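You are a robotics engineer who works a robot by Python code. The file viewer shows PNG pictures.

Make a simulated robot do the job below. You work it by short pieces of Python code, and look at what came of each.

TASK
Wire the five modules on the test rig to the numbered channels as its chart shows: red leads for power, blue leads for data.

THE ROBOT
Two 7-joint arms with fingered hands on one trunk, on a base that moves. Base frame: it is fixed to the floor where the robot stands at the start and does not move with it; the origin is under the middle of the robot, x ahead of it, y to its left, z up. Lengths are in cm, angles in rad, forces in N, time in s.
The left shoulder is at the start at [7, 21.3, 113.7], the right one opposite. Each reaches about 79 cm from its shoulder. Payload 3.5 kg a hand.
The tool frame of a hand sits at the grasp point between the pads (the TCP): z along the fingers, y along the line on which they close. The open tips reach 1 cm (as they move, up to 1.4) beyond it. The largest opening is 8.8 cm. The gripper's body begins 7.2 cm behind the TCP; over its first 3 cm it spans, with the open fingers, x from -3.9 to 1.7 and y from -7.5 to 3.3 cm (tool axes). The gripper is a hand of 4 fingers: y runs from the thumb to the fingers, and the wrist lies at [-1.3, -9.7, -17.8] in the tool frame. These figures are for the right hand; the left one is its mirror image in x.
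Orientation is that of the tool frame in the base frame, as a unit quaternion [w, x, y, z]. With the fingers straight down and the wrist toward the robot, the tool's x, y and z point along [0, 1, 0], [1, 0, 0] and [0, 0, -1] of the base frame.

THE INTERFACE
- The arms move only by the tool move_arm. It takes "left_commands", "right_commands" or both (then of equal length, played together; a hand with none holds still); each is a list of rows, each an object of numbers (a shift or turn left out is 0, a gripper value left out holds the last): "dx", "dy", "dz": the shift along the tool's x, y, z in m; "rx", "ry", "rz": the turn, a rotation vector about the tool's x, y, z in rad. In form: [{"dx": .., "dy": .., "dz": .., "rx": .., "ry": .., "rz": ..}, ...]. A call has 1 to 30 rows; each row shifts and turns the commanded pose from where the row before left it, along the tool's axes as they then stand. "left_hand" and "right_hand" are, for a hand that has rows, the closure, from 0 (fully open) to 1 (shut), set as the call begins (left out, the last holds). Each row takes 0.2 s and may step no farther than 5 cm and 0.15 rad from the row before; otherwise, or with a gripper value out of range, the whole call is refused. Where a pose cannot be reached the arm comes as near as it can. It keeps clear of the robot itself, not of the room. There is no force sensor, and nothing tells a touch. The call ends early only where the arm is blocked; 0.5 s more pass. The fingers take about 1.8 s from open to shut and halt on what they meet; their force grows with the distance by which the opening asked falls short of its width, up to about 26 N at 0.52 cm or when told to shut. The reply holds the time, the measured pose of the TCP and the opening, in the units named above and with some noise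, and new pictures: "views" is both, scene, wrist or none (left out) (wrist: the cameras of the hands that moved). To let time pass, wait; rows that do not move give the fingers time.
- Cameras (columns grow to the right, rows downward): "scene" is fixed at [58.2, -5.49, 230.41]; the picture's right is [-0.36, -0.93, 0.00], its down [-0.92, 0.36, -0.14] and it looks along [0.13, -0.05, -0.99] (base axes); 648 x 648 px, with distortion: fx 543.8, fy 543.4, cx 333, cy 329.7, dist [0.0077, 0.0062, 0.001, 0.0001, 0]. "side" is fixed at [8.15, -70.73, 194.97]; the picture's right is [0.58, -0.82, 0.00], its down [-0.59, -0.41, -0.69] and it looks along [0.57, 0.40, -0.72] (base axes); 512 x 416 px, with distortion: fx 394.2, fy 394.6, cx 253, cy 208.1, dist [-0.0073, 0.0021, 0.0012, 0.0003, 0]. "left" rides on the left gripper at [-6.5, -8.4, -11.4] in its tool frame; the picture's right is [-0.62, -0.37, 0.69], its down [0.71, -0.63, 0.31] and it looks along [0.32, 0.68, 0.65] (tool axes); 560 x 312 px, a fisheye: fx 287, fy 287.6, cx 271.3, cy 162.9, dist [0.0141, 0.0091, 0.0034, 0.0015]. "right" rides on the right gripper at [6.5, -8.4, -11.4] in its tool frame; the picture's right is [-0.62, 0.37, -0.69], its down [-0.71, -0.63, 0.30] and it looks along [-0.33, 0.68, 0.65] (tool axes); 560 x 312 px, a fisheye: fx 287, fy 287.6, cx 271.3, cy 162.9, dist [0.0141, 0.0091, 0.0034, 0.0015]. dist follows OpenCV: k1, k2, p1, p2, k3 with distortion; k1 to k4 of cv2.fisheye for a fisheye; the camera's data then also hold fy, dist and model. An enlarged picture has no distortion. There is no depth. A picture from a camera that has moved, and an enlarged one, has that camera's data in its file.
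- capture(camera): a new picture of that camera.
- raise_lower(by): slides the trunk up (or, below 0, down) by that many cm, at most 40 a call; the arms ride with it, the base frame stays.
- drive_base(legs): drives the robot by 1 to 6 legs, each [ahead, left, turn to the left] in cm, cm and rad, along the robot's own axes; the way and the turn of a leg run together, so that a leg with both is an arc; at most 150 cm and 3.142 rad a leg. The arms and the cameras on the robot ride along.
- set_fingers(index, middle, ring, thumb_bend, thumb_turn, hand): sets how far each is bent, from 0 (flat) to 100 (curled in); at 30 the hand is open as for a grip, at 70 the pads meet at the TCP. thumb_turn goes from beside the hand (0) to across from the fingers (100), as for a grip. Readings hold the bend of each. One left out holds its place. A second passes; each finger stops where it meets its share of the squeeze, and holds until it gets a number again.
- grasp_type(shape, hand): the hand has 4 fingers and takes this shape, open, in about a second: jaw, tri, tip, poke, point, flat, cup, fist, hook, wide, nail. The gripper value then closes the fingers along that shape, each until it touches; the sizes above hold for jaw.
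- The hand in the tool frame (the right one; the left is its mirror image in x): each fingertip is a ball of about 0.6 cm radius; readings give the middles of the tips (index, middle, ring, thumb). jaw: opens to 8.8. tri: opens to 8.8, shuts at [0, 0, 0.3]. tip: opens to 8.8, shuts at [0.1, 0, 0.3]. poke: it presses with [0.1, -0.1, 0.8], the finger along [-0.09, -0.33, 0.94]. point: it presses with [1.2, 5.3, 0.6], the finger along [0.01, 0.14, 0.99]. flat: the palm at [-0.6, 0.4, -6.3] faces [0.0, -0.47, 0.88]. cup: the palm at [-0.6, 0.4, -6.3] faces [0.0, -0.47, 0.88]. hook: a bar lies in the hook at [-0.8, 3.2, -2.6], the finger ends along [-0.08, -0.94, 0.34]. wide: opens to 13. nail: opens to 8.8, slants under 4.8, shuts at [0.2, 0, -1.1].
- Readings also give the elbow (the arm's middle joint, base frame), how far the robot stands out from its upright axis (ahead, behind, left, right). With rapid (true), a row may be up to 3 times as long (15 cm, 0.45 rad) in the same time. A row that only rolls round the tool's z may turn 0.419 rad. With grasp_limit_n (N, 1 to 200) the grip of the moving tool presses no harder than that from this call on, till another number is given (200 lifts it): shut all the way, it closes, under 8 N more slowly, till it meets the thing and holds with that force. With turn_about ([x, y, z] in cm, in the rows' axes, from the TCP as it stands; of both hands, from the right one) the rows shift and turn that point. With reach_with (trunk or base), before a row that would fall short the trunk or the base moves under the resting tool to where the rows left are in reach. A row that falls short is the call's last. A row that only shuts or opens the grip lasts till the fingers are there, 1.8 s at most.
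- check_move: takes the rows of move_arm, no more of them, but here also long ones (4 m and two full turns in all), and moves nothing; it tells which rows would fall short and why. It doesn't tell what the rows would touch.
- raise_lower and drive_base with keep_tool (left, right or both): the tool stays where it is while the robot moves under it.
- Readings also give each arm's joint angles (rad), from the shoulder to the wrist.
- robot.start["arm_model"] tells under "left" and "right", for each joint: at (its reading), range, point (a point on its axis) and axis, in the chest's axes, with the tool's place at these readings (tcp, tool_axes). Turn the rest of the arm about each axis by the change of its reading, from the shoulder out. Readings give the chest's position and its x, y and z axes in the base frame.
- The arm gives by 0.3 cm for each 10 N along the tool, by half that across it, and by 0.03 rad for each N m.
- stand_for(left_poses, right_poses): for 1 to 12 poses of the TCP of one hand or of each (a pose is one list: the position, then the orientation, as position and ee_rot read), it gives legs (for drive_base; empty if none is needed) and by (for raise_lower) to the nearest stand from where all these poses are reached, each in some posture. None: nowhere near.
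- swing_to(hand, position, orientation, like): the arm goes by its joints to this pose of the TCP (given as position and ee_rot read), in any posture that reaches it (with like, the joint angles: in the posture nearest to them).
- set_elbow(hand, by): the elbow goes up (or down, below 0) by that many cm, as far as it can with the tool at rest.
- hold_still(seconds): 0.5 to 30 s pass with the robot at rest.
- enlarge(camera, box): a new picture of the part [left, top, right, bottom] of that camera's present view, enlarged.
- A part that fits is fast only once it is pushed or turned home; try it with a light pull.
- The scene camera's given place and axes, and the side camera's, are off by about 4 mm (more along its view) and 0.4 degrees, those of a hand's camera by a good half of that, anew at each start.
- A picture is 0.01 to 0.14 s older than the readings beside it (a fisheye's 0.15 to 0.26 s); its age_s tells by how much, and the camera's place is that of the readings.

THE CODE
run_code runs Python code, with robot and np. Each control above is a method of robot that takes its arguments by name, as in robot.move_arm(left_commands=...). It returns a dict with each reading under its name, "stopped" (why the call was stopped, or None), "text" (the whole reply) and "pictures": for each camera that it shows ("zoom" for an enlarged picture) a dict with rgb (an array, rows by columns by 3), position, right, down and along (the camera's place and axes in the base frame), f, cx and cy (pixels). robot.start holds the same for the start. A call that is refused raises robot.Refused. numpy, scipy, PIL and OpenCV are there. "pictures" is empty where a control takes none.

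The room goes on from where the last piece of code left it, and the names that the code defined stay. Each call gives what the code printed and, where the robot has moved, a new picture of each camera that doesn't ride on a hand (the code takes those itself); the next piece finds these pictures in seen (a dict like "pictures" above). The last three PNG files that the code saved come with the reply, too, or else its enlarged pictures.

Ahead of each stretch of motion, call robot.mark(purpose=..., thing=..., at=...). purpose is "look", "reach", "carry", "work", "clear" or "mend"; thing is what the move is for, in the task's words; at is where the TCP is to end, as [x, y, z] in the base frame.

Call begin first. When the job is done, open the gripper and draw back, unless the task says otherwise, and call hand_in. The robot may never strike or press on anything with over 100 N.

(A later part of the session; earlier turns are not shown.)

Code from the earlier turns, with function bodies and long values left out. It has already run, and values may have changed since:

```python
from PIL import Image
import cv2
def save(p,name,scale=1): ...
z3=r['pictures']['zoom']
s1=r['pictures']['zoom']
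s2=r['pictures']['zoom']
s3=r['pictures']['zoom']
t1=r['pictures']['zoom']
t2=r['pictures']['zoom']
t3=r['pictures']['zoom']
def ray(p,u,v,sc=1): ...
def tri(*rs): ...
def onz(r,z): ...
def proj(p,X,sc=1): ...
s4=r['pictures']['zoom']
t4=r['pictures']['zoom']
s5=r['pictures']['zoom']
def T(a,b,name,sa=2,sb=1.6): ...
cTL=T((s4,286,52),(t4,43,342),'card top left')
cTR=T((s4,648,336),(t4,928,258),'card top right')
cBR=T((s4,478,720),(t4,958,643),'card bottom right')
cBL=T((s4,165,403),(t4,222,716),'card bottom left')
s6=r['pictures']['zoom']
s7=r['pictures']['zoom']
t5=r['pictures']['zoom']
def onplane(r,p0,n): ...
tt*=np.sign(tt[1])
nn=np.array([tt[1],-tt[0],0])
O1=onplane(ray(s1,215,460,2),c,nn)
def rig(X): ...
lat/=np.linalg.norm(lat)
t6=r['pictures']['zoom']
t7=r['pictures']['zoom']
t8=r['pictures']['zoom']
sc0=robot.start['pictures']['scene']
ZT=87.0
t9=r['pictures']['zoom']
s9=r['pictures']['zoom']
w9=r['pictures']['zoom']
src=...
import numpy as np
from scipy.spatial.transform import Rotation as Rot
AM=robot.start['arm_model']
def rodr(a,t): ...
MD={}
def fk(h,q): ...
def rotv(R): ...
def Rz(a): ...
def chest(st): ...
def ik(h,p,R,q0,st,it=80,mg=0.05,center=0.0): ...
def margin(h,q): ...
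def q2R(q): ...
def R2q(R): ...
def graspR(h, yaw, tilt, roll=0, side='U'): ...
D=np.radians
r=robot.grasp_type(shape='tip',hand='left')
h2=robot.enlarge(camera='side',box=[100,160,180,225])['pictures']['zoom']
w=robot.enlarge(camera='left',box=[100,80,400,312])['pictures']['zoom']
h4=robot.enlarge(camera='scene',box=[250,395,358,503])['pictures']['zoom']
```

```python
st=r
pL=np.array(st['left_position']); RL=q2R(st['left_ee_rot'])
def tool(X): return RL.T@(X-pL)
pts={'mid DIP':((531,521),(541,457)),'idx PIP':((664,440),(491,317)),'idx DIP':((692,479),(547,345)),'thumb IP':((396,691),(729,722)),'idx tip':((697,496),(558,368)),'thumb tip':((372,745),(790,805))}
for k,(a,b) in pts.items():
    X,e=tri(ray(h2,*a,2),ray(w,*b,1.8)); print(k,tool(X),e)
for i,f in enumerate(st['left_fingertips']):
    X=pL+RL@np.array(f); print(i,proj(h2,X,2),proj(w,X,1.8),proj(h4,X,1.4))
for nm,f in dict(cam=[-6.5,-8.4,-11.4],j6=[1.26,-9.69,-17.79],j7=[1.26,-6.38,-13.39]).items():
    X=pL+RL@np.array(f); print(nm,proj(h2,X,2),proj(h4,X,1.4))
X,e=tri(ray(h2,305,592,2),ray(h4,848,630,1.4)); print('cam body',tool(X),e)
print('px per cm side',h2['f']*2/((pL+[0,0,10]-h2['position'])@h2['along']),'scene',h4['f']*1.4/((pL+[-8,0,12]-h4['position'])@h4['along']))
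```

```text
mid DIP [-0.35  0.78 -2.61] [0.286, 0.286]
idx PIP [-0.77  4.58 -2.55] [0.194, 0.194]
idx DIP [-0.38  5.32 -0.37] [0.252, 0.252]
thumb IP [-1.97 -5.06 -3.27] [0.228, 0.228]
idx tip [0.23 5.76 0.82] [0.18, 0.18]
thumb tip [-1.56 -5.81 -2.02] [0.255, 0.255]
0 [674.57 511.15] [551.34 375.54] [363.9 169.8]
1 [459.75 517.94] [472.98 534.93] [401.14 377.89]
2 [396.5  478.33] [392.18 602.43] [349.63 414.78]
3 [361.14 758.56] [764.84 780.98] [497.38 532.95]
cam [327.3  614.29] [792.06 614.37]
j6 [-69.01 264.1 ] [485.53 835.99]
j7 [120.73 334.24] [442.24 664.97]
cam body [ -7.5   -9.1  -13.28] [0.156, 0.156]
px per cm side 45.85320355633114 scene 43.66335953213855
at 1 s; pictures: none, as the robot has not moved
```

```python
src2='''
UP=np.array([0,0,1.])
def unrig(d,s,z): X=O1-nn*d+tt*s; X[2]=z; return X
RYAW=np.arctan2(nn[1],nn[0])
def hand_spheres(h,w=1.25):
    S=[]
    def chain(ps,rs,n=3):
        for (a,b,ra,rb) in zip(ps[:-1],ps[1:],rs[:-1],rs[1:]):
            for t in np.linspace(0,1,n+1): S.append([*(np.array(a)*(1-t)+np.array(b)*t),ra*(1-t)+rb*t])
    chain([(0,w,0.3),(-0.15,w+0.9,-0.7),(-0.4,w*0.6+2.3,-2.5),(-0.7,2.3,-5.7)],[.6,.7,.75,.9])
    chain([(0,-w,0.3),(-0.2,-w-0.9,-1.2),(-0.4,-w*0.6-2.2,-3.8),(-0.6,-2.9,-5.5),(-0.5,-2.6,-7.5)],[.6,.8,.9,1.4,1.3])
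    chain([(0.65,-0.36,-3.44),(0.7,0.5,-2.3),(0.9,2.4,-2.4),(1.1,2.4,-5.6)],[.6,.7,.8,.9])
    chain([(2.1,-0.72,-4.17),(2.3,0.2,-3.0),(2.6,2.1,-3.1),(3.0,1.9,-6)],[.6,.7,.8,.9])
    for x in (-0.3,1.2,2.7): chain([(x,1.5,-6.5),(x,-3.5,-10)],[1.25,1.4],4)
    for a in np.arange(0,6.28,0.45):
        S.append([*(np.array([1.26,-4.6,-11.0])+2.6*(np.cos(a)*np.array([1,0,0])+np.sin(a)*np.array([0,0.8,-0.6]))),0.95])
    chain([(1.26,-6.38,-13.39),(1.26,-9.69,-17.79)],[3.1,3.1],2)
    chain([(-2,-6.5,-12),(-6.9,-9.2,-12.3)],[.8,.8],4); S.append([-6.9,-9.2,-12.3,1.75]); S.append([-5.5,-10,-13.3,0.6])
    S=np.array(S,float)
    if h=='right': S[:,0]*=-1
    return S
HS={h:hand_spheres(h) for h in ('left','right')}
def box(c,R,hs): return ('b',np.array(c,float),np.array(R,float),np.array(hs,float))
RR=np.c_[nn,tt,UP]
def rbox(d0,d1,s0,s1,z0,z1): return box(unrig((d0+d1)/2,(s0+s1)/2,(z0+z1)/2),RR,[abs(d1-d0)/2,abs(s1-s0)/2,(z1-z0)/2])
def mkscene():
    OB={}
    OB['table']=rbox(42.5,-17.7,-83,140,83,ZT)
    OB['rig']=rbox(0,-8.7,-52.8,4.8,ZT,108.1)
    OB['board']=rbox(-8.6,-10.6,-55,7,ZT,136)
    sl=(cTL+cTR-cBL-cBR)/2; L=np.linalg.norm(sl); sl/=L; la=lat-sl*(lat@sl); la/=np.linalg.norm(la); no=np.cross(la,sl)
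    cc=(cTL+cTR+cBL+cBR)/4
    OB['card']=box(cc+no*0.2,np.c_[no,la,sl],[0.25,20.8,L/2+0.1])
    bk=np.cross(lat,UP); f0=unrig(3.3,-0.6,86.8); f1=unrig(5.15,-0.2,93.5); e=f1-f0; e-=lat*(e@lat); e/=np.linalg.norm(e); nb=np.cross(lat,e)
    OB['support']=('p',[(f0,nb),(f0,-lat),(f0+lat*24.9,lat),(cc,-no)])
    OB['printer']=rbox(7.0,18.6,-33.6,-45.5,ZT,94.1)
    OB['label']=rbox(10,21.7,-35.6,-43.4,93.6,94.4)
    OB['wall']=rbox(150,-30,-83,-100,0,250)
    OB['window']=rbox(-22,-40,-100,200,0,250)
    OB['tray']=box([84.5,44,88.5],Rz(RYAW),[9.5,6,1.8]); OB['K4']=box([67,47.5,89],Rz(RYAW),[3.5,5,2.5])
    return OB
OB=mkscene()
def sd(o,X):
    if o[0]=='b':
        q=np.abs((X-o[1])@o[2])-o[3]; return np.linalg.norm(np.maximum(q,0),axis=1)+np.minimum(q.max(1),0)
    d=np.array([(X-p)@n for p,n in o[1]]).T
    return np.where(d.max(1)>0,np.maximum(d.max(1),np.linalg.norm(np.maximum(d[:,:2],0),axis=1)),d.max(1))
def clear(h,p,R,armpts=None,skip=(),tips=True,detail=False):
    S=HS[h]; X=np.array(p)+S[:,:3]@R.T; r=S[:,3]
    if not tips:
        k=S[:,2]<-1.5; X=X[k]; r=r[k]
    if armpts is not None:
        A=[];ra=[]
        for i,j,r0,r1 in((5,4,3.0,3.4),(4,3,4.0,4.8),(3,1,4.8,5.5)):
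            for t in np.linspace(0,1,7): A.append(armpts[i]*(1-t)+armpts[j]*t); ra.append(r0*(1-t)+r1*t)
        X=np.vstack([X,A]); r=np.r_[r,ra]
    out={k:float((sd(o,X)-r).min()) for k,o in OB.items() if k not in skip}
    if detail: return {k:round(v,1) for k,v in out.items() if v<6}
    k=min(out,key=out.get); return out[k],k
SOCK={}
for i in range(5):
    for row,z in (('12345',91.7),('ABCDE',103.05)):
        SOCK[row[i]+'p']=unrig(0,-11*i,z); SOCK[row[i]+'d']=unrig(0,-11*i-4.2,z)
'''
exec(src2)
for k in ('1p','1d','2p','Ap','Ad','Bp','4p','4d','5p','5d'):
  for h in ('left','right'):
    if h=='right' and k[0] in '1A': continue
    for tilt in (35,42):
        row=[]
        for roll in (-75,-60,-45,-30,-15,0,15,30,45,60,75):
            R=graspR(h,RYAW,D(tilt),D(roll))
            c=min([clear(h,SOCK[k]-nn*dd,R) for dd in (1.9,3.3)])
            row.append('%5.1f%s'%(c[0],c[1][:2]))
        print(k,h[0],tilt,' '.join(row))
```

```text
1p l 35  -6.1su  -5.4su  -4.7su  -4.3su  -3.5su  -3.0su  -2.3su  -1.9su  -1.5su  -1.0su  -4.2ta
1p l 42  -5.8su  -5.2su  -4.6su  -4.2su  -3.7su  -3.0su  -2.4su  -2.1su  -1.7su  -1.4su  -4.6ta
1d l 35  -5.2su  -3.7su  -3.1ca  -3.0ca  -1.8ca   0.5su   1.1ri   1.1ri   1.1ri   0.1ta  -4.2ta
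1d l 42  -4.6su  -3.1ca  -3.1ca  -3.2ca  -1.9ca   0.3su   1.0su   1.1ri   1.1ri  -0.6ta  -4.6ta
2p l 35  -2.9ca  -3.1ca  -2.2ca   1.1ri   1.1ri   1.1ri   1.1ri   1.1ri   1.1ri   0.1ta  -4.2ta
2p l 42  -3.3ca  -3.0ca  -1.0ca   1.1ri   1.1ri   1.1ri   1.1ri   1.1ri   1.1ri  -0.6ta  -4.6ta
2p r 35  -6.5su  -7.4su  -5.7su  -3.9su  -3.3ca  -2.9ca  -3.1ca  -0.3ca   1.1ri   1.1ri   1.1ri
2p r 42  -5.8su  -5.9su  -5.1su  -3.3ca  -2.9ca  -3.3ca  -2.9ca  -0.7ca   1.1ri   1.1ri   1.1ri
Ap l 35  -3.5su  -3.0su  -2.6su  -2.2su  -1.9su  -1.8su  -1.6ca  -1.6ca  -0.7ca  -0.1ca   0.4ca
Ap l 42  -3.4su  -3.0su  -2.6su  -2.3su  -2.0su  -1.8su  -1.6ca  -1.5ca  -1.1ca  -0.6ca  -0.3ca
Ad l 35  -2.0su  -1.6ca  -1.6ca  -1.6ca  -1.6ca  -1.6ca  -1.2ca  -0.6ca   0.1ca   0.6ca   1.1ca
Ad l 42  -1.8su  -1.4ca  -1.5ca  -1.5ca  -1.6ca  -1.5ca  -1.3ca  -0.8ca  -0.1ca   0.3ca   0.7ca
Bp l 35  -1.6ca  -1.6ca  -1.6ca  -0.2ca   1.0ca   1.1ri   1.1ri   1.1ri   1.1ri   1.1ri   1.1ri
Bp l 42  -1.6ca  -1.3ca  -1.0ca   0.2ca   1.1ri   1.1ri   1.1ri   1.1ri   1.1ri   1.1ri   1.1ri
Bp r 35  -4.6su  -3.4su  -3.2ca  -1.9ca  -1.5ca  -1.6ca  -1.0ca  -0.1ca   1.1ri   1.1ri   1.1ri
Bp r 42  -3.6su  -3.0ca  -2.7ca  -1.6ca  -1.5ca  -1.4ca  -1.2ca  -0.3ca   1.1ri   1.1ri   1.1ri
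4p l 35   1.1pr   1.0pr   0.8pr   0.5pr  -0.1pr  -0.7pr  -1.0pr  -1.3la  -3.3pr  -4.1pr  -4.4pr
4p l 42   0.6pr   0.6pr   0.5pr   0.2pr  -0.3pr  -0.7pr  -1.1pr  -1.8pr  -4.0pr  -4.5pr  -4.6pr
4p r 35  -4.2ta  -0.3pr  -0.9pr  -1.0pr  -1.0pr  -1.5pr  -1.7pr  -2.1pr  -2.4pr  -3.1pr  -3.5pr
4p r 42  -4.6ta  -0.8pr  -1.1pr  -1.2pr  -1.6pr  -1.9pr  -2.0pr  -2.7pr  -2.9pr  -3.4pr  -3.9pr
4d l 35  -1.7pr  -1.7pr  -1.7pr  -1.7pr  -1.7pr  -1.5pr  -1.0pr  -1.0pr  -1.6pr  -2.7pr  -4.2ta
4d l 42  -2.2pr  -1.9pr  -1.9pr  -1.9pr  -2.0pr  -1.9pr  -1.6pr  -1.5pr  -2.3pr  -3.2pr  -4.6ta
4d r 35  -4.2ta  -1.1pr  -1.0pr  -1.0pr  -1.0pr  -1.5pr  -1.7pr  -2.1pr  -2.4pr  -3.1pr  -3.5pr
4d r 42  -4.6ta  -1.6pr  -1.3pr  -1.3pr  -1.6pr  -1.9pr  -2.0pr  -2.7pr  -2.9pr  -3.4pr  -3.9pr
5p l 35  -3.5pr  -3.1pr  -2.4pr  -2.1pr  -1.7pr  -1.5pr  -1.0pr  -1.0pr  -1.0pr  -0.9pr  -4.2ta
5p l 42  -3.9pr  -3.4pr  -2.9pr  -2.7pr  -2.0pr  -1.9pr  -1.6pr  -1.2pr  -1.1pr  -1.1pr  -4.6ta
5p r 35  -4.4pr  -3.5pr  -2.7pr  -1.0pr  -1.0pr  -0.9pr  -0.9pr  -0.9pr  -0.9pr  -0.7pr  -0.8pr
5p r 42  -4.6pr  -4.2pr  -3.5pr  -1.8pr  -1.3pr  -1.3pr  -1.2pr  -1.2pr  -1.3pr  -1.1pr  -1.1pr
5d l 35  -2.8pr  -2.6pr  -2.0pr  -1.4pr  -0.7pr  -0.2pr   0.1pr   0.6pr   1.1ri   0.1ta  -4.2ta
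5d l 42  -2.8pr  -2.8pr  -1.9pr  -1.5pr  -1.0pr  -0.5pr   0.0pr   0.4pr   0.8pr  -0.6ta  -4.6ta
5d r 35  -4.4pr  -5.6pr  -3.3pr  -1.3la   0.4pr   1.1pr   1.1ri   1.1ri   1.1ri   1.1ri   1.1ri
5d r 42  -4.6ta  -6.5pr  -4.0pr  -1.8pr  -0.2pr   0.5pr   1.1ri   1.1ri   1.1ri   1.1ri   1.1ri
at 1 s; pictures: none, as the robot has not moved
```

```python
def scan(k,rolls=range(-120,121,15),tilts=range(0,61,10),dds=(2.0,3.2)):
    for h in ('left','right'):
        for side in 'UD':
            M=np.array([[min(clear(h,SOCK[k]-nn*dd,graspR(h,RYAW,D(t),D(ro),side))[0] for dd in dds) for ro in rolls] for t in tilts])
            if M.max()<-0.35: continue
            print(k,h,side,'rolls',list(rolls))
            for t,m in zip(tilts,M):
                if m.max()>-0.35: print('  t%2d'%t,' '.join('%4.1f'%x if x>-0.5 else '   .' for x in m))
for k in ('1p','Ap','Ad','4d','5p'): scan(k)
```

```text
1p left D rolls [-120, -105, -90, -75, -60, -45, -30, -15, 0, 15, 30, 45, 60, 75, 90, 105, 120]
  t20    .    .    .    .    .    .    .    .    .    .    .    .    .    . -0.2    .    .
1p right U rolls [-120, -105, -90, -75, -60, -45, -30, -15, 0, 15, 30, 45, 60, 75, 90, 105, 120]
  t30    .    .    .    .    .    .    .    .    .    .    .    .    .  0.3 -0.0 -0.4    .
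  t40    .    .    .    .    .    .    .    .    .    .    .    .    .    . -0.2    .    .
1p right D rolls [-120, -105, -90, -75, -60, -45, -30, -15, 0, 15, 30, 45, 60, 75, 90, 105, 120]
  t20    .    .    .    .    .    .    .    .    .    . -0.3 -0.2 -0.4    .    .    .    .
Ap left U rolls [-120, -105, -90, -75, -60, -45, -30, -15, 0, 15, 30, 45, 60, 75, 90, 105, 120]
  t30    .    .    .    .    .    .    .    .    .    .    . -0.3  0.2  0.4  0.4 -0.2    .
  t40    .    .    .    .    .    .    .    .    .    .    .    . -0.3  0.0  0.6  0.3    .
  t50    .    .    .    .    .    .    .    .    .    .    .    .    .    .    . -0.3    .
Ap left D rolls [-120, -105, -90, -75, -60, -45, -30, -15, 0, 15, 30, 45, 60, 75, 90, 105, 120]
  t20    .    .    .    .    .    .    .    .    .    .    .    .    . -0.2 -0.2 -0.2 -0.2
  t30    .    .    .    .    .    .    .    .    .    .    .    .    .    .  0.2  0.5  0.5
  t40    .    .    .    .    .    .    .    .    .    .    .    .    .    .    .  0.2  0.4
Ap right U rolls [-120, -105, -90, -75, -60, -45, -30, -15, 0, 15, 30, 45, 60, 75, 90, 105, 120]
  t 0    .    .    .    .    .    .    .    .    .    .    . -0.3    .  0.0 -0.3    .    .
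  t10    .    .    .    .    .    .    .    .    .    .    .    .    .    .  1.0    .    .
  t20    .    .    .    .    .    .    .    .    .    .    .    .    .    . -0.2    .    .
  t30    .    .    .    .    .    .    .    .    .    .    .    .    .    .    .  0.1 -0.5
Ap right D rolls [-120, -105, -90, -75, -60, -45, -30, -15, 0, 15, 30, 45, 60, 75, 90, 105, 120]
  t20    .    .    .    .    .    .    .    .    .    . -0.2 -0.2 -0.2 -0.2 -0.2    .    .
  t30    .    .    .    .    .    .    .    .    .    .    .  0.5  0.5  0.5  0.5    .    .
  t40    .    .    .    .    .    .    .    .    .    .    .  0.2  0.8 -0.3 -0.1 -0.1    .
Ad left U rolls [-120, -105, -90, -75, -60, -45, -30, -15, 0, 15, 30, 45, 60, 75, 90, 105, 120]
  t 0    .    .    .    .    .    .    . -0.3  0.1  0.0    .    .    .    .    .    .    .
  t10    .    .    .    .    .    .    .    .    .  0.2  0.1    .    .    .    .    .    .
  t20    .    .    .    .    .    .    .    .    .    .  0.3    .    .    .    .    .    .
  t30    .    .    .    .    .    .    .    .    .    . -0.3  0.4  0.4  0.4  0.4 -0.2    .
  t40    .    .    .    .    .    .    .    .    .    .    .  0.0  0.5  0.9  1.2  0.3    .
  t50    .    .    .    .    .    .    .    .    .    .    . -0.3  0.2  0.5  0.8  0.9    .
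  t60    .    .    .    .    .    .    .    .    .    .    .    . -0.1  0.2    .    .    .
Ad left D rolls [-120, -105, -90, -75, -60, -45, -30, -15, 0, 15, 30, 45, 60, 75, 90, 105, 120]
  t20    .    .    .    .    .    .    .    .    .    .    .    . -0.2 -0.2 -0.2 -0.2 -0.2
  t30    .    .    .    .    .    .    .    .    .    .    .    .    .  0.5  0.5  0.5  0.5
  t40    .    .    .    .    .    .    .    .    .    .    .    .    .  0.8  1.2  1.2  1.2
  t50    .    .    .    .    .    .    .    .    .    .    .    .    . -0.2  1.2  1.2  1.2
  t60    .    .    .    .    .    .    .    .    .    .    .    .    .    .  0.1  0.8  1.1
Ad right U rolls [-120, -105, -90, -75, -60, -45, -30, -15, 0, 15, 30, 45, 60, 75, 90, 105, 120]
  t 0    .    .    .    .    .    .    .    .    .    . -0.1  0.3  0.0  0.0 -0.3    .    .
  t10    .    .    .    .    .    .    .    .    .    .    .    .  0.0  1.0  1.0    .    .
  t20    .    .    .    .    .    .    .    .    .    .    .    .    .  1.3  1.3    .    .
  t30    .    .    .    .    .    .    .    .    .    .    .    .    .  0.7  1.3  0.4  0.4
  t40    .    .    .    .    .    .    .    .    .    .    .    .    . -0.3  1.0  1.2  1.2
  t50    .    .    .    .    .    .    .    .    .    .    .    .    .    .    .  0.1  0.6
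Ad right D rolls [-120, -105, -90, -75, -60, -45, -30, -15, 0, 15, 30, 45, 60, 75, 90, 105, 120]
  t20    .    .    .    .    .    .    .    .    . -0.2 -0.2 -0.2 -0.2 -0.2 -0.2    .    .
  t30    .    .    .    .    .    .    .    .    . -0.0  0.5  0.5  0.5  0.5  0.5    .    .
  t40    .    .    .    .    .    .    .    .    .    .  0.4  1.2  1.2  1.2  1.2 -0.1    .
  t50    .    .    .    .    .    .    .    .    .    . -0.1  0.7  1.2  1.2 -0.2    .    .
  t60    .    .    .    .    .    .    .    .    .    . -0.3  0.2  0.8    .    .    .    .
4d left D rolls [-120, -105, -90, -75, -60, -45, -30, -15, 0, 15, 30, 45, 60, 75, 90, 105, 120]
  t20    .    .    .    . -0.4 -0.2 -0.2 -0.2 -0.2 -0.2 -0.2 -0.2 -0.2 -0.4    .    .    .
  t30    .    .    .    .    .  0.3 -0.1 -0.1  0.5  0.2 -0.4    .    .    .    .    .    .
  t40    .    .    .    .    . -0.3    .    . -0.2 -0.5    .    .    .    .    .    .    .
4d right D rolls [-120, -105, -90, -75, -60, -45, -30, -15, 0, 15, 30, 45, 60, 75, 90, 105, 120]
  t20    . -0.2 -0.2 -0.2 -0.2 -0.2 -0.2 -0.2 -0.2 -0.2 -0.2 -0.4    .    .    .    .    .
  t30    . -0.5 -0.3  0.2  0.5  0.2 -0.0  0.2  0.5 -0.1    .    .    .    .    .    .    .
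  t40    .    .    . -0.5 -0.3 -0.4    . -0.5 -0.2    .    .    .    .    .    .    .    .
5p left U rolls [-120, -105, -90, -75, -60, -45, -30, -15, 0, 15, 30, 45, 60, 75, 90, 105, 120]
  t 0    .    .    .    .    .    .    .    .    . -0.3 -0.0  0.0  0.0    .    .    .    .
  t10    .    .    .    .    .    .    .    .    .  0.2  0.2  0.2  0.1    .    .    .    .
5p left D rolls [-120, -105, -90, -75, -60, -45, -30, -15, 0, 15, 30, 45, 60, 75, 90, 105, 120]
  t20    .    .    .    .    .    . -0.2 -0.2 -0.2 -0.2 -0.2 -0.2 -0.2 -0.2 -0.2 -0.2    .
  t30    .    .    .    .    .    .    . -0.1  0.5  0.5  0.5  0.5  0.5  0.5  0.5  0.1    .
  t40    .    .    .    .    .    .    .    . -0.2  0.4  0.8  0.9  0.6  0.5  0.6  0.1    .
  t50    .    .    .    .    .    .    .    .    . -0.3  0.1  0.3  0.2 -0.0  0.0    .    .
  t60    .    .    .    .    .    .    .    .    .    .    . -0.2 -0.2 -0.4    .    .    .
5p right U rolls [-120, -105, -90, -75, -60, -45, -30, -15, 0, 15, 30, 45, 60, 75, 90, 105, 120]
  t 0    .    .    .    .    .    .    .    .    .    .    .    .    .    .  0.0  0.0    .
  t10    .    .    .    .    .    .    .    .    .    .    .    .    . -0.1  0.5  0.0    .
  t20    .    .    .    .    .    .    .    .    .    .    .    .    .  0.1 -0.2    .    .
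5p right D rolls [-120, -105, -90, -75, -60, -45, -30, -15, 0, 15, 30, 45, 60, 75, 90, 105, 120]
  t20    .    .    . -0.4 -0.2 -0.2 -0.2 -0.2 -0.2 -0.2 -0.2 -0.2 -0.4    .    .    .    .
  t30    .    .    .    .    .    . -0.4  0.2  0.5  0.5  0.5  0.5    .    .    .    .    .
  t40    .    .    .    .    .    .    . -0.5 -0.0  0.5  0.8 -0.0    .    .    .    .    .
  t50    .    .    .    .    .    .    .    .    . -0.2  0.2    .    .    .    .    .    .
at 1 s; pictures: none, as the robot has not moved
```

```python
for nm,(p,u,v,sc) in dict(a=(s9,583,575,2),b=(s9,566,556,2),c=(w9,251,457,1.8),d=(w9,218,432,1.8),e=(s9,232,265,2),f=(w9,745,890,1.8)).items():
    X=onz(ray(p,u,v,sc),0); print(nm,X,rig(X))
for nm,(p,u,v,sc) in dict(a=(s9,580,528,2),a2=(s9,950,830,2),c=(w9,252,415,1.8),c2=(w9,775,882,1.8)).items():
    print(nm,[rig(onz(ray(p,u,v,sc),z)) for z in (10,15,20)])
print([rig(onz(ray(sc0,u,v),ZT)) for u,v in [(0,516),(300,425),(635,321)]])
print(rig([25.5,-33,0]))
print(type(r['left_position']),r['left_position'],r['left_ee_rot'])
for i in range(4):
    c=robot.capture(camera='left'); p=c['pictures']['left']; print(c.keys() if i==0 else '',p['position'].tolist(),p['along'].tolist(),p['right'].tolist())
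print(c['text'])
k=robot.check_move(left_commands=[dict(dx=0.01)]); print(k)
```

```text
a [63.64 13.79  0.  ] [36.82 20.18  0.  ]
b [64.5  18.33  0.  ] [36.3  24.78  0.  ]
c [62.63 13.68  0.  ] [37.82 20.    0.  ]
d [62.66 18.05  0.  ] [38.11 24.36  0.  ]
e [ 72.   115.29   0.  ] [ 35.73 122.02   0.  ]
f [ 54.7  -84.31  -0.  ] [ 38.74 -78.3   -0.  ]
a [array([34.16, 21.79, 10.  ]), array([35.56, 19.36, 15.  ]), array([36.97, 16.93, 20.  ])]
a2 [array([ 33.27, -49.26,  10.  ]), array([ 34.7 , -49.77,  15.  ]), array([ 36.13, -50.27,  20.  ])]
c [array([36.39, 20.83, 10.  ]), array([37.55, 18.76, 15.  ]), array([38.72, 16.68, 20.  ])]
c2 [array([ 36.98, -77.26,  10.  ]), array([ 38.11, -74.53,  15.  ]), array([ 39.25, -71.8 ,  20.  ])]
[array([41.77, 88.76, 87.  ]), array([42.34,  9.98, 87.  ]), array([ 42.13, -83.15,  87.  ])]
[ 71.53 -29.21   0.  ]
<class 'list'> [55.2, 3.09, 110.66] [-0.001, 0.707, 0.707, 0.001]
dict_keys(['stopped', 'text', 'taken', 'pictures']) [46.83, -3.55, 122.05] [0.6826, 0.3262, -0.654] [-0.3702, -0.6173, -0.6942]
 [46.83, -3.55, 122.05] [0.6826, 0.3262, -0.654] [-0.3702, -0.6173, -0.6942]
 [46.83, -3.55, 122.05] [0.6826, 0.3262, -0.654] [-0.3702, -0.6173, -0.6942]
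 [46.83, -3.55, 122.05] [0.6826, 0.3262, -0.654] [-0.3702, -0.6173, -0.6942]
taken
{'stopped': None, 'text': 'every row is in reach\nleft fingertips at the last pose, as now bent (base frame): [[59.9, 4.1, 110.6], [54.7, 4.8, 114.3], [54.3, 6.2, 115.0], [50.0, 4.1, 110.7]]', 'every row is in reach': '', 'left fingertips at the last pose, as now bent (base frame)': [[59.9, 4.1, 110.6], [54.7, 4.8, 114.3], [54.3, 6.2, 115.0], [50.0, 4.1, 110.7]], 'pictures': {}}
at 1 s; pictures: scene, side
```

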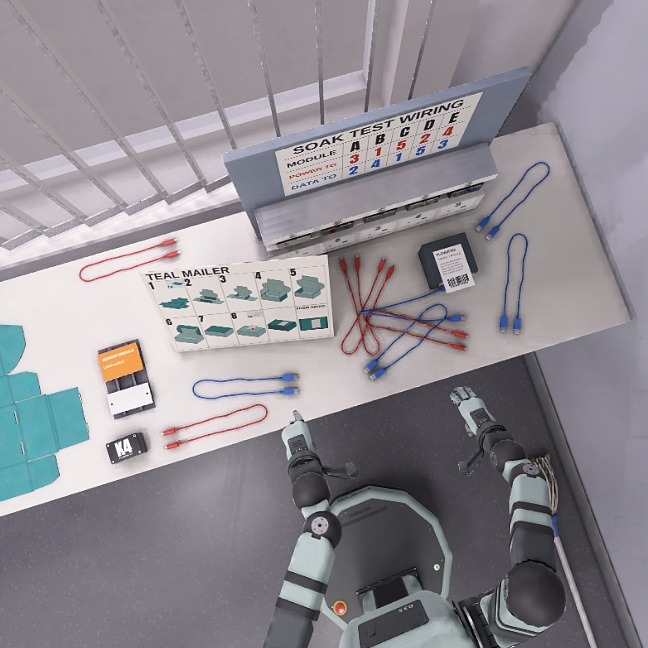

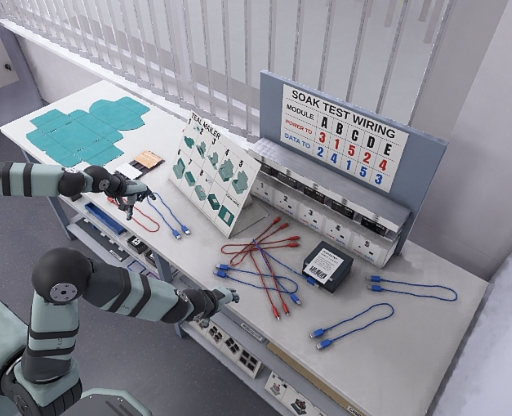

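```python
src3='''
from scipy.spatial.transform import Slerp
from scipy.interpolate import PchipInterpolator
def upd(r):
    global ST
    if 'left_position' in r: ST=r
    return r
def pose(h): return np.array(ST[h+'_position'],float),q2R(ST[h+'_ee_rot'])
def stand():
    x,y,a=ST['robot x, y, heading']; return (x,y,a,ST['chest position'][2])
def rs(d,s,psi,z=113.56): X=unrig(d,s,0); return (X[0],X[1],D(psi),z)
def mkpath(p0,R0,wps,step=3.5,rstep=0.12,rnd=4.0,last=None):
    # wps: list of (p,R); corners rounded; returns list of (p,R) rows
    Ps=[np.array(p0,float)]+[np.array(w[0],float) for w in wps]; Rs=[R0]+[w[1] for w in wps]
    dense=[];dR=[]
    for i in range(len(Ps)-1):
        rv=rotv(Rs[i].T@Rs[i+1]); L=max(np.linalg.norm(Ps[i+1]-Ps[i]),np.linalg.norm(rv)*step/rstep,1e-6); n=max(2,int(L/0.1))
        for t in np.arange(n)/n: dense.append(Ps[i]*(1-t)+Ps[i+1]*t); dR.append(Rot.from_matrix(Rs[i])*Rot.from_rotvec(rv*t))
    dense.append(Ps[-1]); dR.append(Rot.from_matrix(Rs[-1])); dense=np.array(dense); Q=np.array([x.as_quat() for x in dR])
    for i in range(1,len(Q)):
        if Q[i]@Q[i-1]<0: Q[i]*=-1
    A=np.c_[dense,Q]; N=len(A); k=int(rnd/0.1)
    if len(wps)>1 and k>0:
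        cs=np.vstack([np.zeros(7),np.cumsum(A,0)]); B=A.copy()
        for i in range(N):
            w=min(k,i//2,(N-1-i)//2); B[i]=(cs[i+w+1]-cs[i-w])/(2*w+1)
        A=B
    A[:,3:]/=np.linalg.norm(A[:,3:],axis=1)[:,None]
    ds=np.maximum(np.linalg.norm(np.diff(A[:,:3],axis=0),axis=1)/step,2*np.linalg.norm(np.diff(A[:,3:],axis=0),axis=1)/rstep)+1e-9; S=np.r_[0,np.cumsum(ds)]; T=S[-1]
    if T<=1: w=np.array([1.])
    elif T<=2: w=np.ones(2)
    else:
        tail=[0.65,0.35] if last is None else last
        w=np.r_[0.55,np.ones(max(0,int(np.ceil(T-0.55-sum(tail))))),tail]
    u=np.cumsum(w)/w.sum()*T; out=[]
    for x in u:
        a=np.array([np.interp(x,S,A[:,j]) for j in range(7)]); out.append((a[:3],Rot.from_quat(a[3:]).as_matrix()))
    return out
def torows(p0,R0,path):
    rows=[]
    for p,R in path:
        d=R0.T@(p-p0)/100; rv=rotv(R0.T@R); rows.append(dict(dx=float(d[0]),dy=float(d[1]),dz=float(d[2]),rx=float(rv[0]),ry=float(rv[1]),rz=float(rv[2]))); p0,R0=p,R
    return rows
def simulate(h,path,q0=None,st=None,skip=(),verbose=True,tips=False):
    q=np.array(ST[h+'_joint angles']) if q0 is None else q0; st=st or stand(); worst=(99,''); wm=9; we=0
    for i,(p,R) in enumerate(path):
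        q,e,er,pts=ik(h,p,R,q,st,it=40,center=0.3); c=clear(h,p,R,pts,skip=skip,tips=tips)
        if c[0]<worst[0]: worst=(round(c[0],2),c[1],i)
        wm=min(wm,margin(h,q).min()); we=max(we,e,er*20)
    if verbose: print(h,len(path),'rows; worst clr',worst,'min margin %.2f'%wm,'max err %.2f'%we,'q',q,'elbow',pts[3])
    return q,worst,we
CMD={}
def cmd(h): return CMD[h] if h in CMD else pose(h)
def check(h,path):
    p0,R0=cmd(h); rows=torows(p0,R0,path)
    if len(rows)>30: rows=torows(p0,R0,path[1::2]+path[-1:])
    t=robot.check_move(**{h+'_commands':rows})['text']; return t.split('fingertips')[0][:600]
def run(h,path,grip=None,**kw):
    p0,R0=cmd(h); rows=torows(p0,R0,path); n=int(np.ceil(len(rows)/30)); m=int(np.ceil(len(rows)/n))
    for i in range(n):
        a={h+'_commands':rows[i*m:(i+1)*m]}
        if grip is not None: a[h+'_hand']=float(grip)
        r=upd(robot.move_arm(**a,**kw)); tgt=path[min(len(path),(i+1)*m)-1]; p,R=pose(h)
        short='short' in r['text']
        if r['stopped'] or short:
            CMD.pop(h,None); print('STOPPED',r['stopped'],r['text'][:400]); raise RuntimeError('stopped')
    CMD[h]=path[-1]
    print(h,'t=%.1f'%r['time'],'at',p,'err',(p-tgt[0]),'rot err deg',np.degrees(rotv(R@tgt[1].T)),'open',r[h+'_opening'])
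    return r
def go(h,wps,grip=None,step=3.5,rstep=0.12,rnd=4.0,**kw):
    p0,R0=cmd(h); return run(h,mkpath(p0,R0,wps,step,rstep,rnd),grip,**kw)
def drive(st,**kw):
    x,y,a,_=stand(); th=st[2]-a; d=Rz(-(a+th/2))@np.array([st[0]-x,st[1]-y,0]); d/=np.sinc(th/2/np.pi)
    r=upd(robot.drive_base(legs=[[float(d[0]),float(d[1]),float(th)]],**kw)); CMD.clear(); print('stand',np.array(stand()),'wanted',np.array(st),r['stopped']); return r
def ride(h,st):
    p,R=pose(h); x,y,a,z=stand(); C=Rz(st[2]-a); return C@(p-[x,y,z])+np.array([st[0],st[1],st[3]]),C@R
'''
exec(src3); upd(st)
S1=(28.5,-33,D(-15),113.56); print(rig([28.5,-33,0]))
sl=(cTL+cTR-cBL-cBR); sl/=np.linalg.norm(sl); no=np.cross(lat,sl); no/=np.linalg.norm(no); print('normal',no)
edge=cBR+(cTR-cBR)*0.58+no*0.15; print(edge)
Rc=np.c_[np.cross(no,lat),no,lat]
for h in ('left','right'):
    p0,R0=ride(h,S1); print(h,p0)
    path=mkpath(p0,R0,[(edge-lat*6,Rc),(edge+lat*2,Rc),(edge+lat*11,Rc)])
    simulate(h,path,st=S1,skip=('card','support'))
```

```text
[ 68.54 -29.     0.  ]
normal [ 0.83 -0.23 -0.5 ]
[ 84.33 -14.73 102.24]
left [ 82.75 -44.14 110.66]
left 20 rows; worst clr (8.7, 'rig', 19) min margin 0.06 max err 0.00 q [ 2.32 -0.05  0.05  2.02  1.1   0.37 -0.91] elbow [ 63.19 -21.67 131.67]
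right [ 64.36 -76.17 100.72]
right 24 rows; worst clr (5.3, 'label', 11) min margin 0.05 max err 7.66 q [ 1.38 -0.35  1.57  0.97  0.21  0.43  0.36] elbow [ 58.59 -49.67 108.64]
at 1 s; pictures: none, as the robot has not moved
```

```python
S1=(28.5,-32,D(-14),113.56)
robot.mark(purpose='reach',thing='card stand in front of the test rig',at=[82.9,-42.2,110.7])
r=drive(S1); print(r['text'])
wl=robot.capture(camera='left')['pictures']['left']; wr=robot.capture(camera='right')['pictures']['right']
Image.fromarray(np.vstack([wl['rgb'],wr['rgb']])).resize((1008,1123)).save('a.png')
```

```text
stand [ 27.1  -31.9   -0.24 113.65] wanted [ 28.5  -32.    -0.24 113.56] None
time: 3.9
left_position: [81.59, -42.31, 110.62]
left_ee_rot: [-0.003, 0.789, 0.615, 0.001]
left_opening: 8.81
left_shape: tip
left_bend: [31.0, 93.0, 95.0, 30.0, 97.0]
left_fingertips: [[-0.03, 4.84, 0.19], [0.66, -0.32, -3.91], [2.1, -0.61, -4.56], [-0.01, -5.0, 0.11]]
left_joint angles: [2.663, -0.038, 0.667, 1.606, 0.641, -0.419, 0.065]
left_elbow: [53.71, -19.2, 138.66]
right_position: [63.75, -74.63, 100.56]
right_ee_rot: [-0.003, 0.789, 0.615, 0.0]
right_opening: 8.75
right_shape: jaw
right_bend: [30.0, 30.0, 30.0, 30.0, 97.0]
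right_fingertips: [[0.55, 4.92, 0.17], [-0.88, 5.06, 0.27], [-2.32, 5.12, 0.01], [0.01, -4.97, 0.12]]
right_joint angles: [2.777, 0.019, -0.571, 2.196, -0.466, -0.01, -0.337]
right_elbow: [40.75, -59.32, 140.46]
trunk travel left (down, up): [-70.0, 14.0]
robot x, y, heading: [27.1, -31.9, -0.242]
stands out: [60.9, 26.5, 27.3, 39.0]
chest position: [27.65, -32.06, 113.65]
chest axes: [[0.9698, -0.244, -0.0036], [0.244, 0.9698, 0.0016], [0.0031, -0.0024, 1.0]]
at 4 s; pictures: scene, side, a.png
```

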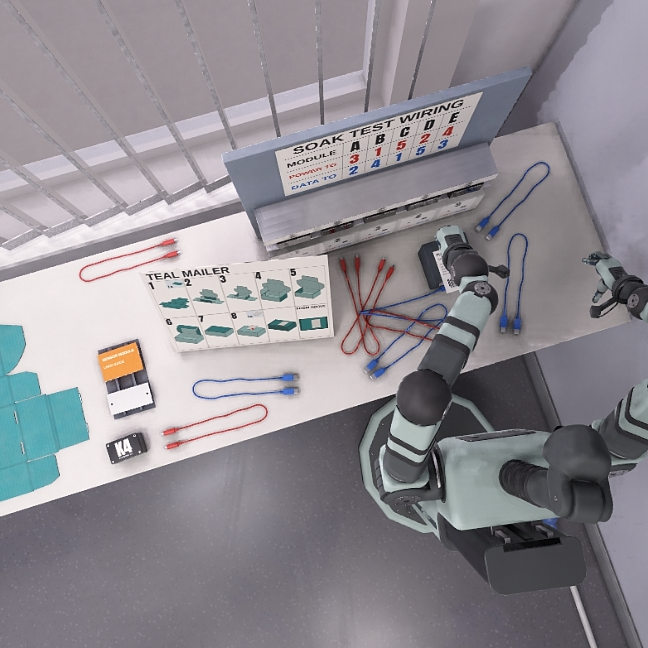

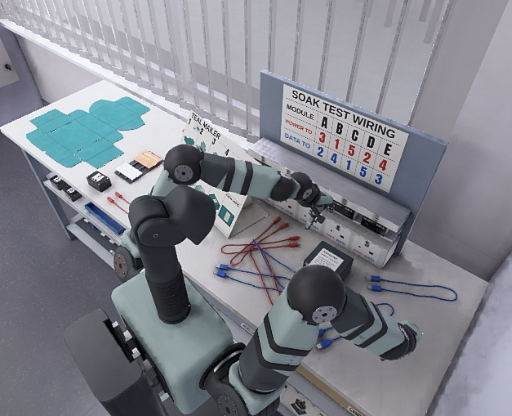

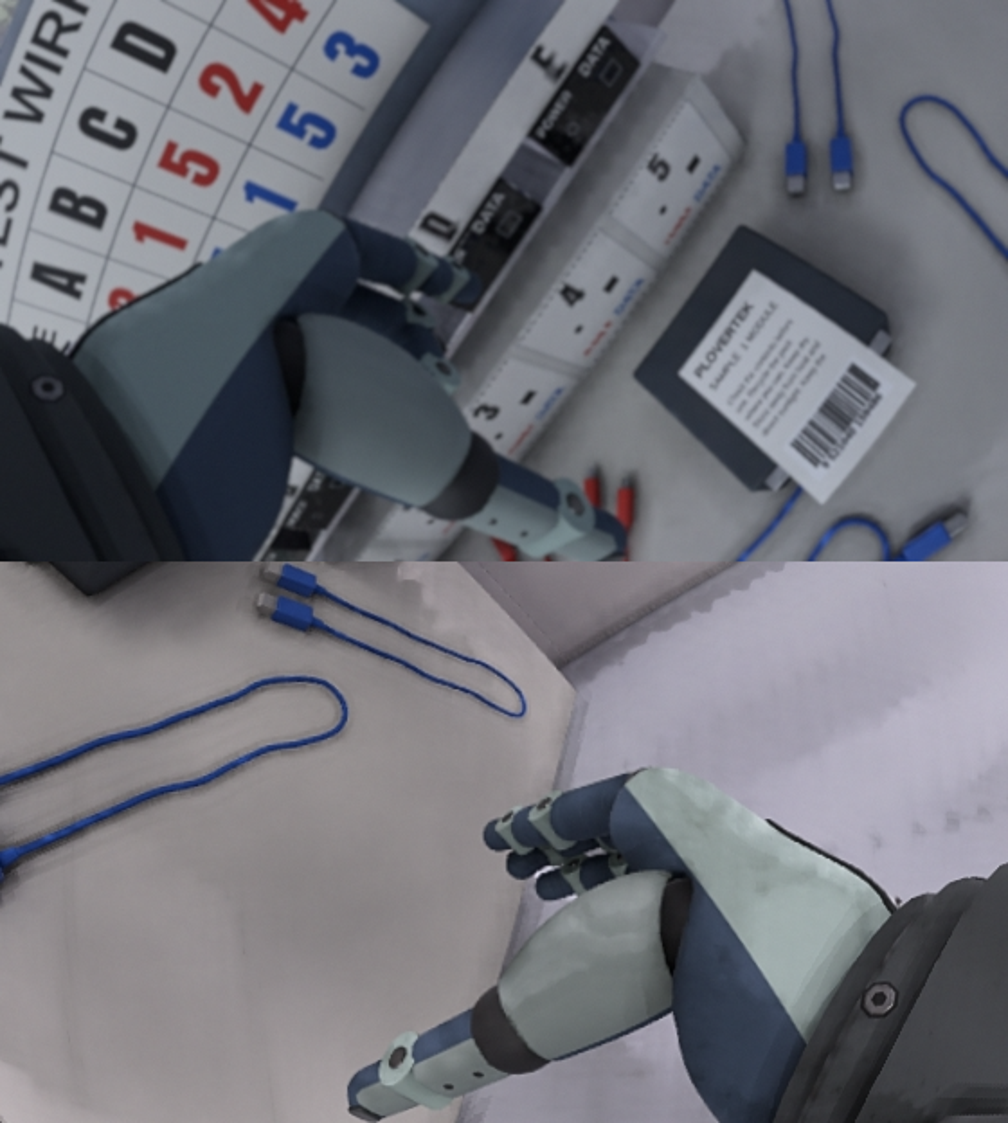

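```python
src4='''
SIZE={'scene':(648,648),'side':(512,416),'left':(560,312),'right':(560,312)}
CORR={c:np.zeros(6) for c in SIZE}   # shift (cm) and rotvec in the camera's own axes
def camR(p): return np.c_[p['right'],p['down'],p['along']]
def fix(p,corr=None):
    c=CORR[p['cam']] if corr is None else corr; R=camR(p); U,_,Vt=np.linalg.svd(R); R=U@Vt; R2=R@Rot.from_rotvec(c[3:]).as_matrix()
    q=dict(p); q['position']=np.array(p['position'])+R@c[:3]; q['right'],q['down'],q['along']=R2.T; return q
def cap(cam):
    p=robot.capture(camera=cam)['pictures'][cam]; p['cam']=cam; return p
def zoom(cam,box):
    p=robot.enlarge(camera=cam,box=[int(round(b)) for b in box])['pictures']['zoom']; p['cam']=cam; return p
def zoomat(cam,X,half=47,full=None):
    full=full or cap(cam); u,v=proj(fix(full),X); W,H=SIZE[cam]; hv=half*H/W if cam=='side' else half
    u=np.clip(u,half,W-half); v=np.clip(v,hv,H-hv)
    return zoom(cam,[u-half,v-hv,u+half,v+hv])
def projN(p,X):
    q=(np.array(X,float)-p['position'])@camR(p); x,y,z=q[...,0],q[...,1],q[...,2]
    if p.get('dist') is not None:
        d=p['dist']
        if len(d)==4:
            r=np.hypot(x,y)+1e-12;th=np.arctan2(r,z);td=th*(1+d[0]*th**2+d[1]*th**4+d[2]*th**6+d[3]*th**8); a,b=x/r*td,y/r*td
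        else:
            a,b=x/z,y/z; r2=a*a+b*b; k=1+d[0]*r2+d[1]*r2*r2; a,b=a*k+2*d[2]*a*b+d[3]*(r2+2*a*a),b*k+d[2]*(r2+2*b*b)+2*d[3]*a*b
    else: a,b=x/z,y/z
    return np.stack([a*p['f']+p['cx'],b*p.get('fy',p['f'])+p['cy']],-1)
def rectify(p,C,ex,ey,w,h,res=0.02):
    xs=np.arange(-w,w+1e-9,res); ys=np.arange(-h,h+1e-9,res); X=C+xs[None,:,None]*ex+ys[:,None,None]*ey
    uv=projN(fix(p),X).astype(np.float32); return cv2.remap(p['rgb'],uv[...,0],uv[...,1],cv2.INTER_CUBIC)
def templ(k,res=0.02):
    xs=np.arange(-1.0,1.001,res); ys=np.arange(-0.66,0.661,res); x,y=np.meshgrid(xs,ys)
    if k[0] in '12345': d=np.hypot(x,y)-0.3 if k[1]=='p' else np.maximum(abs(x)-0.66,abs(y)-0.35); T=np.clip(d/0.06+0.5,0,1)
    else: d=np.hypot(x,y)-0.38 if k[1]=='p' else np.maximum(abs(x)-0.73,abs(y)-0.42); T=np.exp(-(d/0.06)**2)
    return T.astype(np.float32)
def findsock(p,k,sr=1.2):
    I=rectify(p,SOCK[k],-tt,-UP,1.0+sr,0.66+sr); g=cv2.GaussianBlur(I.astype(np.float32).mean(2),(0,0),1.2); M=cv2.matchTemplate(g,templ(k),cv2.TM_CCOEFF_NORMED)
    j,i=np.unravel_index(M.argmax(),M.shape); a,b=float(i),float(j)
    if 0<i<M.shape[1]-1 and 0<j<M.shape[0]-1:
        a+=0.5*(M[j,i-1]-M[j,i+1])/(M[j,i-1]-2*M[j,i]+M[j,i+1]); b+=0.5*(M[j-1,i]-M[j+1,i])/(M[j-1,i]-2*M[j,i]+M[j+1,i])
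    dx,dy=a*0.02-sr,b*0.02-sr; X=SOCK[k]-tt*dx-UP*dy; J=I.copy(); cv2.drawMarker(J,(int(round(a+50)),int(round(b+33))),(0,255,0),0,8)
    return X,float(M.max()),projN(fix(p),X),J
OBS=[]
def meta(p): return {k:v for k,v in p.items() if k!='rgb'}
def addsock(p,k,thr=0.6,sr=1.2,tag=None):
    X,sc,uv,J=findsock(p,k,sr)
    if sc>thr: OBS.append(dict(p=meta(p),k=k,uv=uv,tag=tag))
    print(p['cam'],k,'score %.2f'%sc,'off (s,z)',(rig(X)-rig(SOCK[k]))[1:]); return J
def sheet(ims,name,cols=5,scale=1):
    H=max(i.shape[0] for i in ims); W=max(i.shape[1] for i in ims); rows=(len(ims)+cols-1)//cols; A=np.zeros((rows*H,min(cols,len(ims))*W,3),np.uint8)
    for n,i in enumerate(ims): A[n//cols*H:n//cols*H+i.shape[0],n%cols*W:n%cols*W+i.shape[1]]=i
    im=Image.fromarray(A)
    if scale!=1: im=im.resize((int(im.width*scale),int(im.height*scale)),Image.LANCZOS)
    im.save(name)
'''
exec(src4)
for p in (s1,s2,s3,s4,s5,s6,s7,h2): p['cam']='side'
for p in (t1,t2,t3,t4,t5,t6,t7,t8,z3,h4): p['cam']='scene'
ims=[]
for p,ks in ((s1,'Ad Bp Bd 1p 1d 2p 2d'),(s2,'Cp Cd Dp Dd 3p 3d 4p 4d'),(s3,'Ep Ed 5p 5d'),(t1,'Ap Ad Bp Bd 1d 2p 2d'),(t2,'Cp Cd 3p 3d 4p 4d'),(t3,'Dp Dd Ep Ed 5p 5d')):
    for k in ks.split(): ims.append(addsock(p,k,0.5,0.8))
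sheet(ims,'a.png',8,0.8)
full=cap('left'); ims=[]
for k in ('3d','4p','4d','5p','5d','Ed','Ep','Dd'):
    p=zoomat('left',SOCK[k],40,full); ims.append(addsock(p,k,0.5,1.6,tag=1))
sheet(ims,'b.png',4)
```

```text
side Ad score 0.40 off (s,z) [0.08 0.04]
side Bp score 0.87 off (s,z) [ 0.13 -0.01]
side Bd score 0.47 off (s,z) [ 0.16 -0.  ]
side 1p score 0.93 off (s,z) [0.   0.04]
side 1d score 0.80 off (s,z) [0.04 0.06]
side 2p score 0.93 off (s,z) [ 0.11 -0.08]
side 2d score 0.83 off (s,z) [ 0.14 -0.11]
side Cp score 0.84 off (s,z) [ 0.19 -0.13]
side Cd score 0.46 off (s,z) [ 0.2  -0.13]
side Dp score 0.89 off (s,z) [ 0.24 -0.25]
side Dd score 0.48 off (s,z) [ 0.27 -0.31]
side 3p score 0.94 off (s,z) [ 0.18 -0.23]
side 3d score 0.82 off (s,z) [ 0.2  -0.25]
side 4p score 0.93 off (s,z) [ 0.23 -0.35]
side 4d score 0.82 off (s,z) [ 0.24 -0.43]
side Ep score 0.90 off (s,z) [ 0.25 -0.37]
side Ed score 0.43 off (s,z) [ 0.25 -0.46]
side 5p score 0.93 off (s,z) [ 0.26 -0.51]
side 5d score 0.82 off (s,z) [ 0.26 -0.55]
scene Ap score 0.24 off (s,z) [0.65 0.29]
scene Ad score 0.54 off (s,z) [-0.01  0.19]
scene Bp score 0.66 off (s,z) [-0.    0.17]
scene Bd score 0.52 off (s,z) [0.01 0.2 ]
scene 1d score 0.80 off (s,z) [-0.04  0.06]
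scene 2p score 0.92 off (s,z) [-0.02  0.09]
scene 2d score 0.84 off (s,z) [-0.02  0.09]
scene Cp score 0.82 off (s,z) [0.03 0.22]
scene Cd score 0.55 off (s,z) [0.05 0.28]
scene 3p score 0.92 off (s,z) [0.01 0.14]
scene 3d score 0.85 off (s,z) [0.03 0.16]
scene 4p score 0.92 off (s,z) [0.05 0.2 ]
scene 4d score 0.83 off (s,z) [0.07 0.21]
scene Dp score 0.64 off (s,z) [0.05 0.26]
scene Dd score 0.48 off (s,z) [0.06 0.3 ]
scene Ep score 0.72 off (s,z) [0.1  0.31]
scene Ed score 0.52 off (s,z) [0.08 0.33]
scene 5p score 0.92 off (s,z) [0.07 0.2 ]
scene 5d score 0.83 off (s,z) [0.09 0.25]
left 3d score 0.82 off (s,z) [ 0.19 -1.38]
left 4p score 0.92 off (s,z) [ 0.07 -1.46]
left 4d score 0.81 off (s,z) [-0.03 -1.53]
left 5p score 0.90 off (s,z) [-0.2 -1.6]
left 5d score 0.80 off (s,z) [-0.32 -1.6 ]
left Ed score 0.52 off (s,z) [-0.35 -1.28]
left Ep score 0.80 off (s,z) [-0.23 -1.16]
left Dd score 0.51 off (s,z) [-0.06 -1.16]
at 4 s; pictures: a.png, b.png
```

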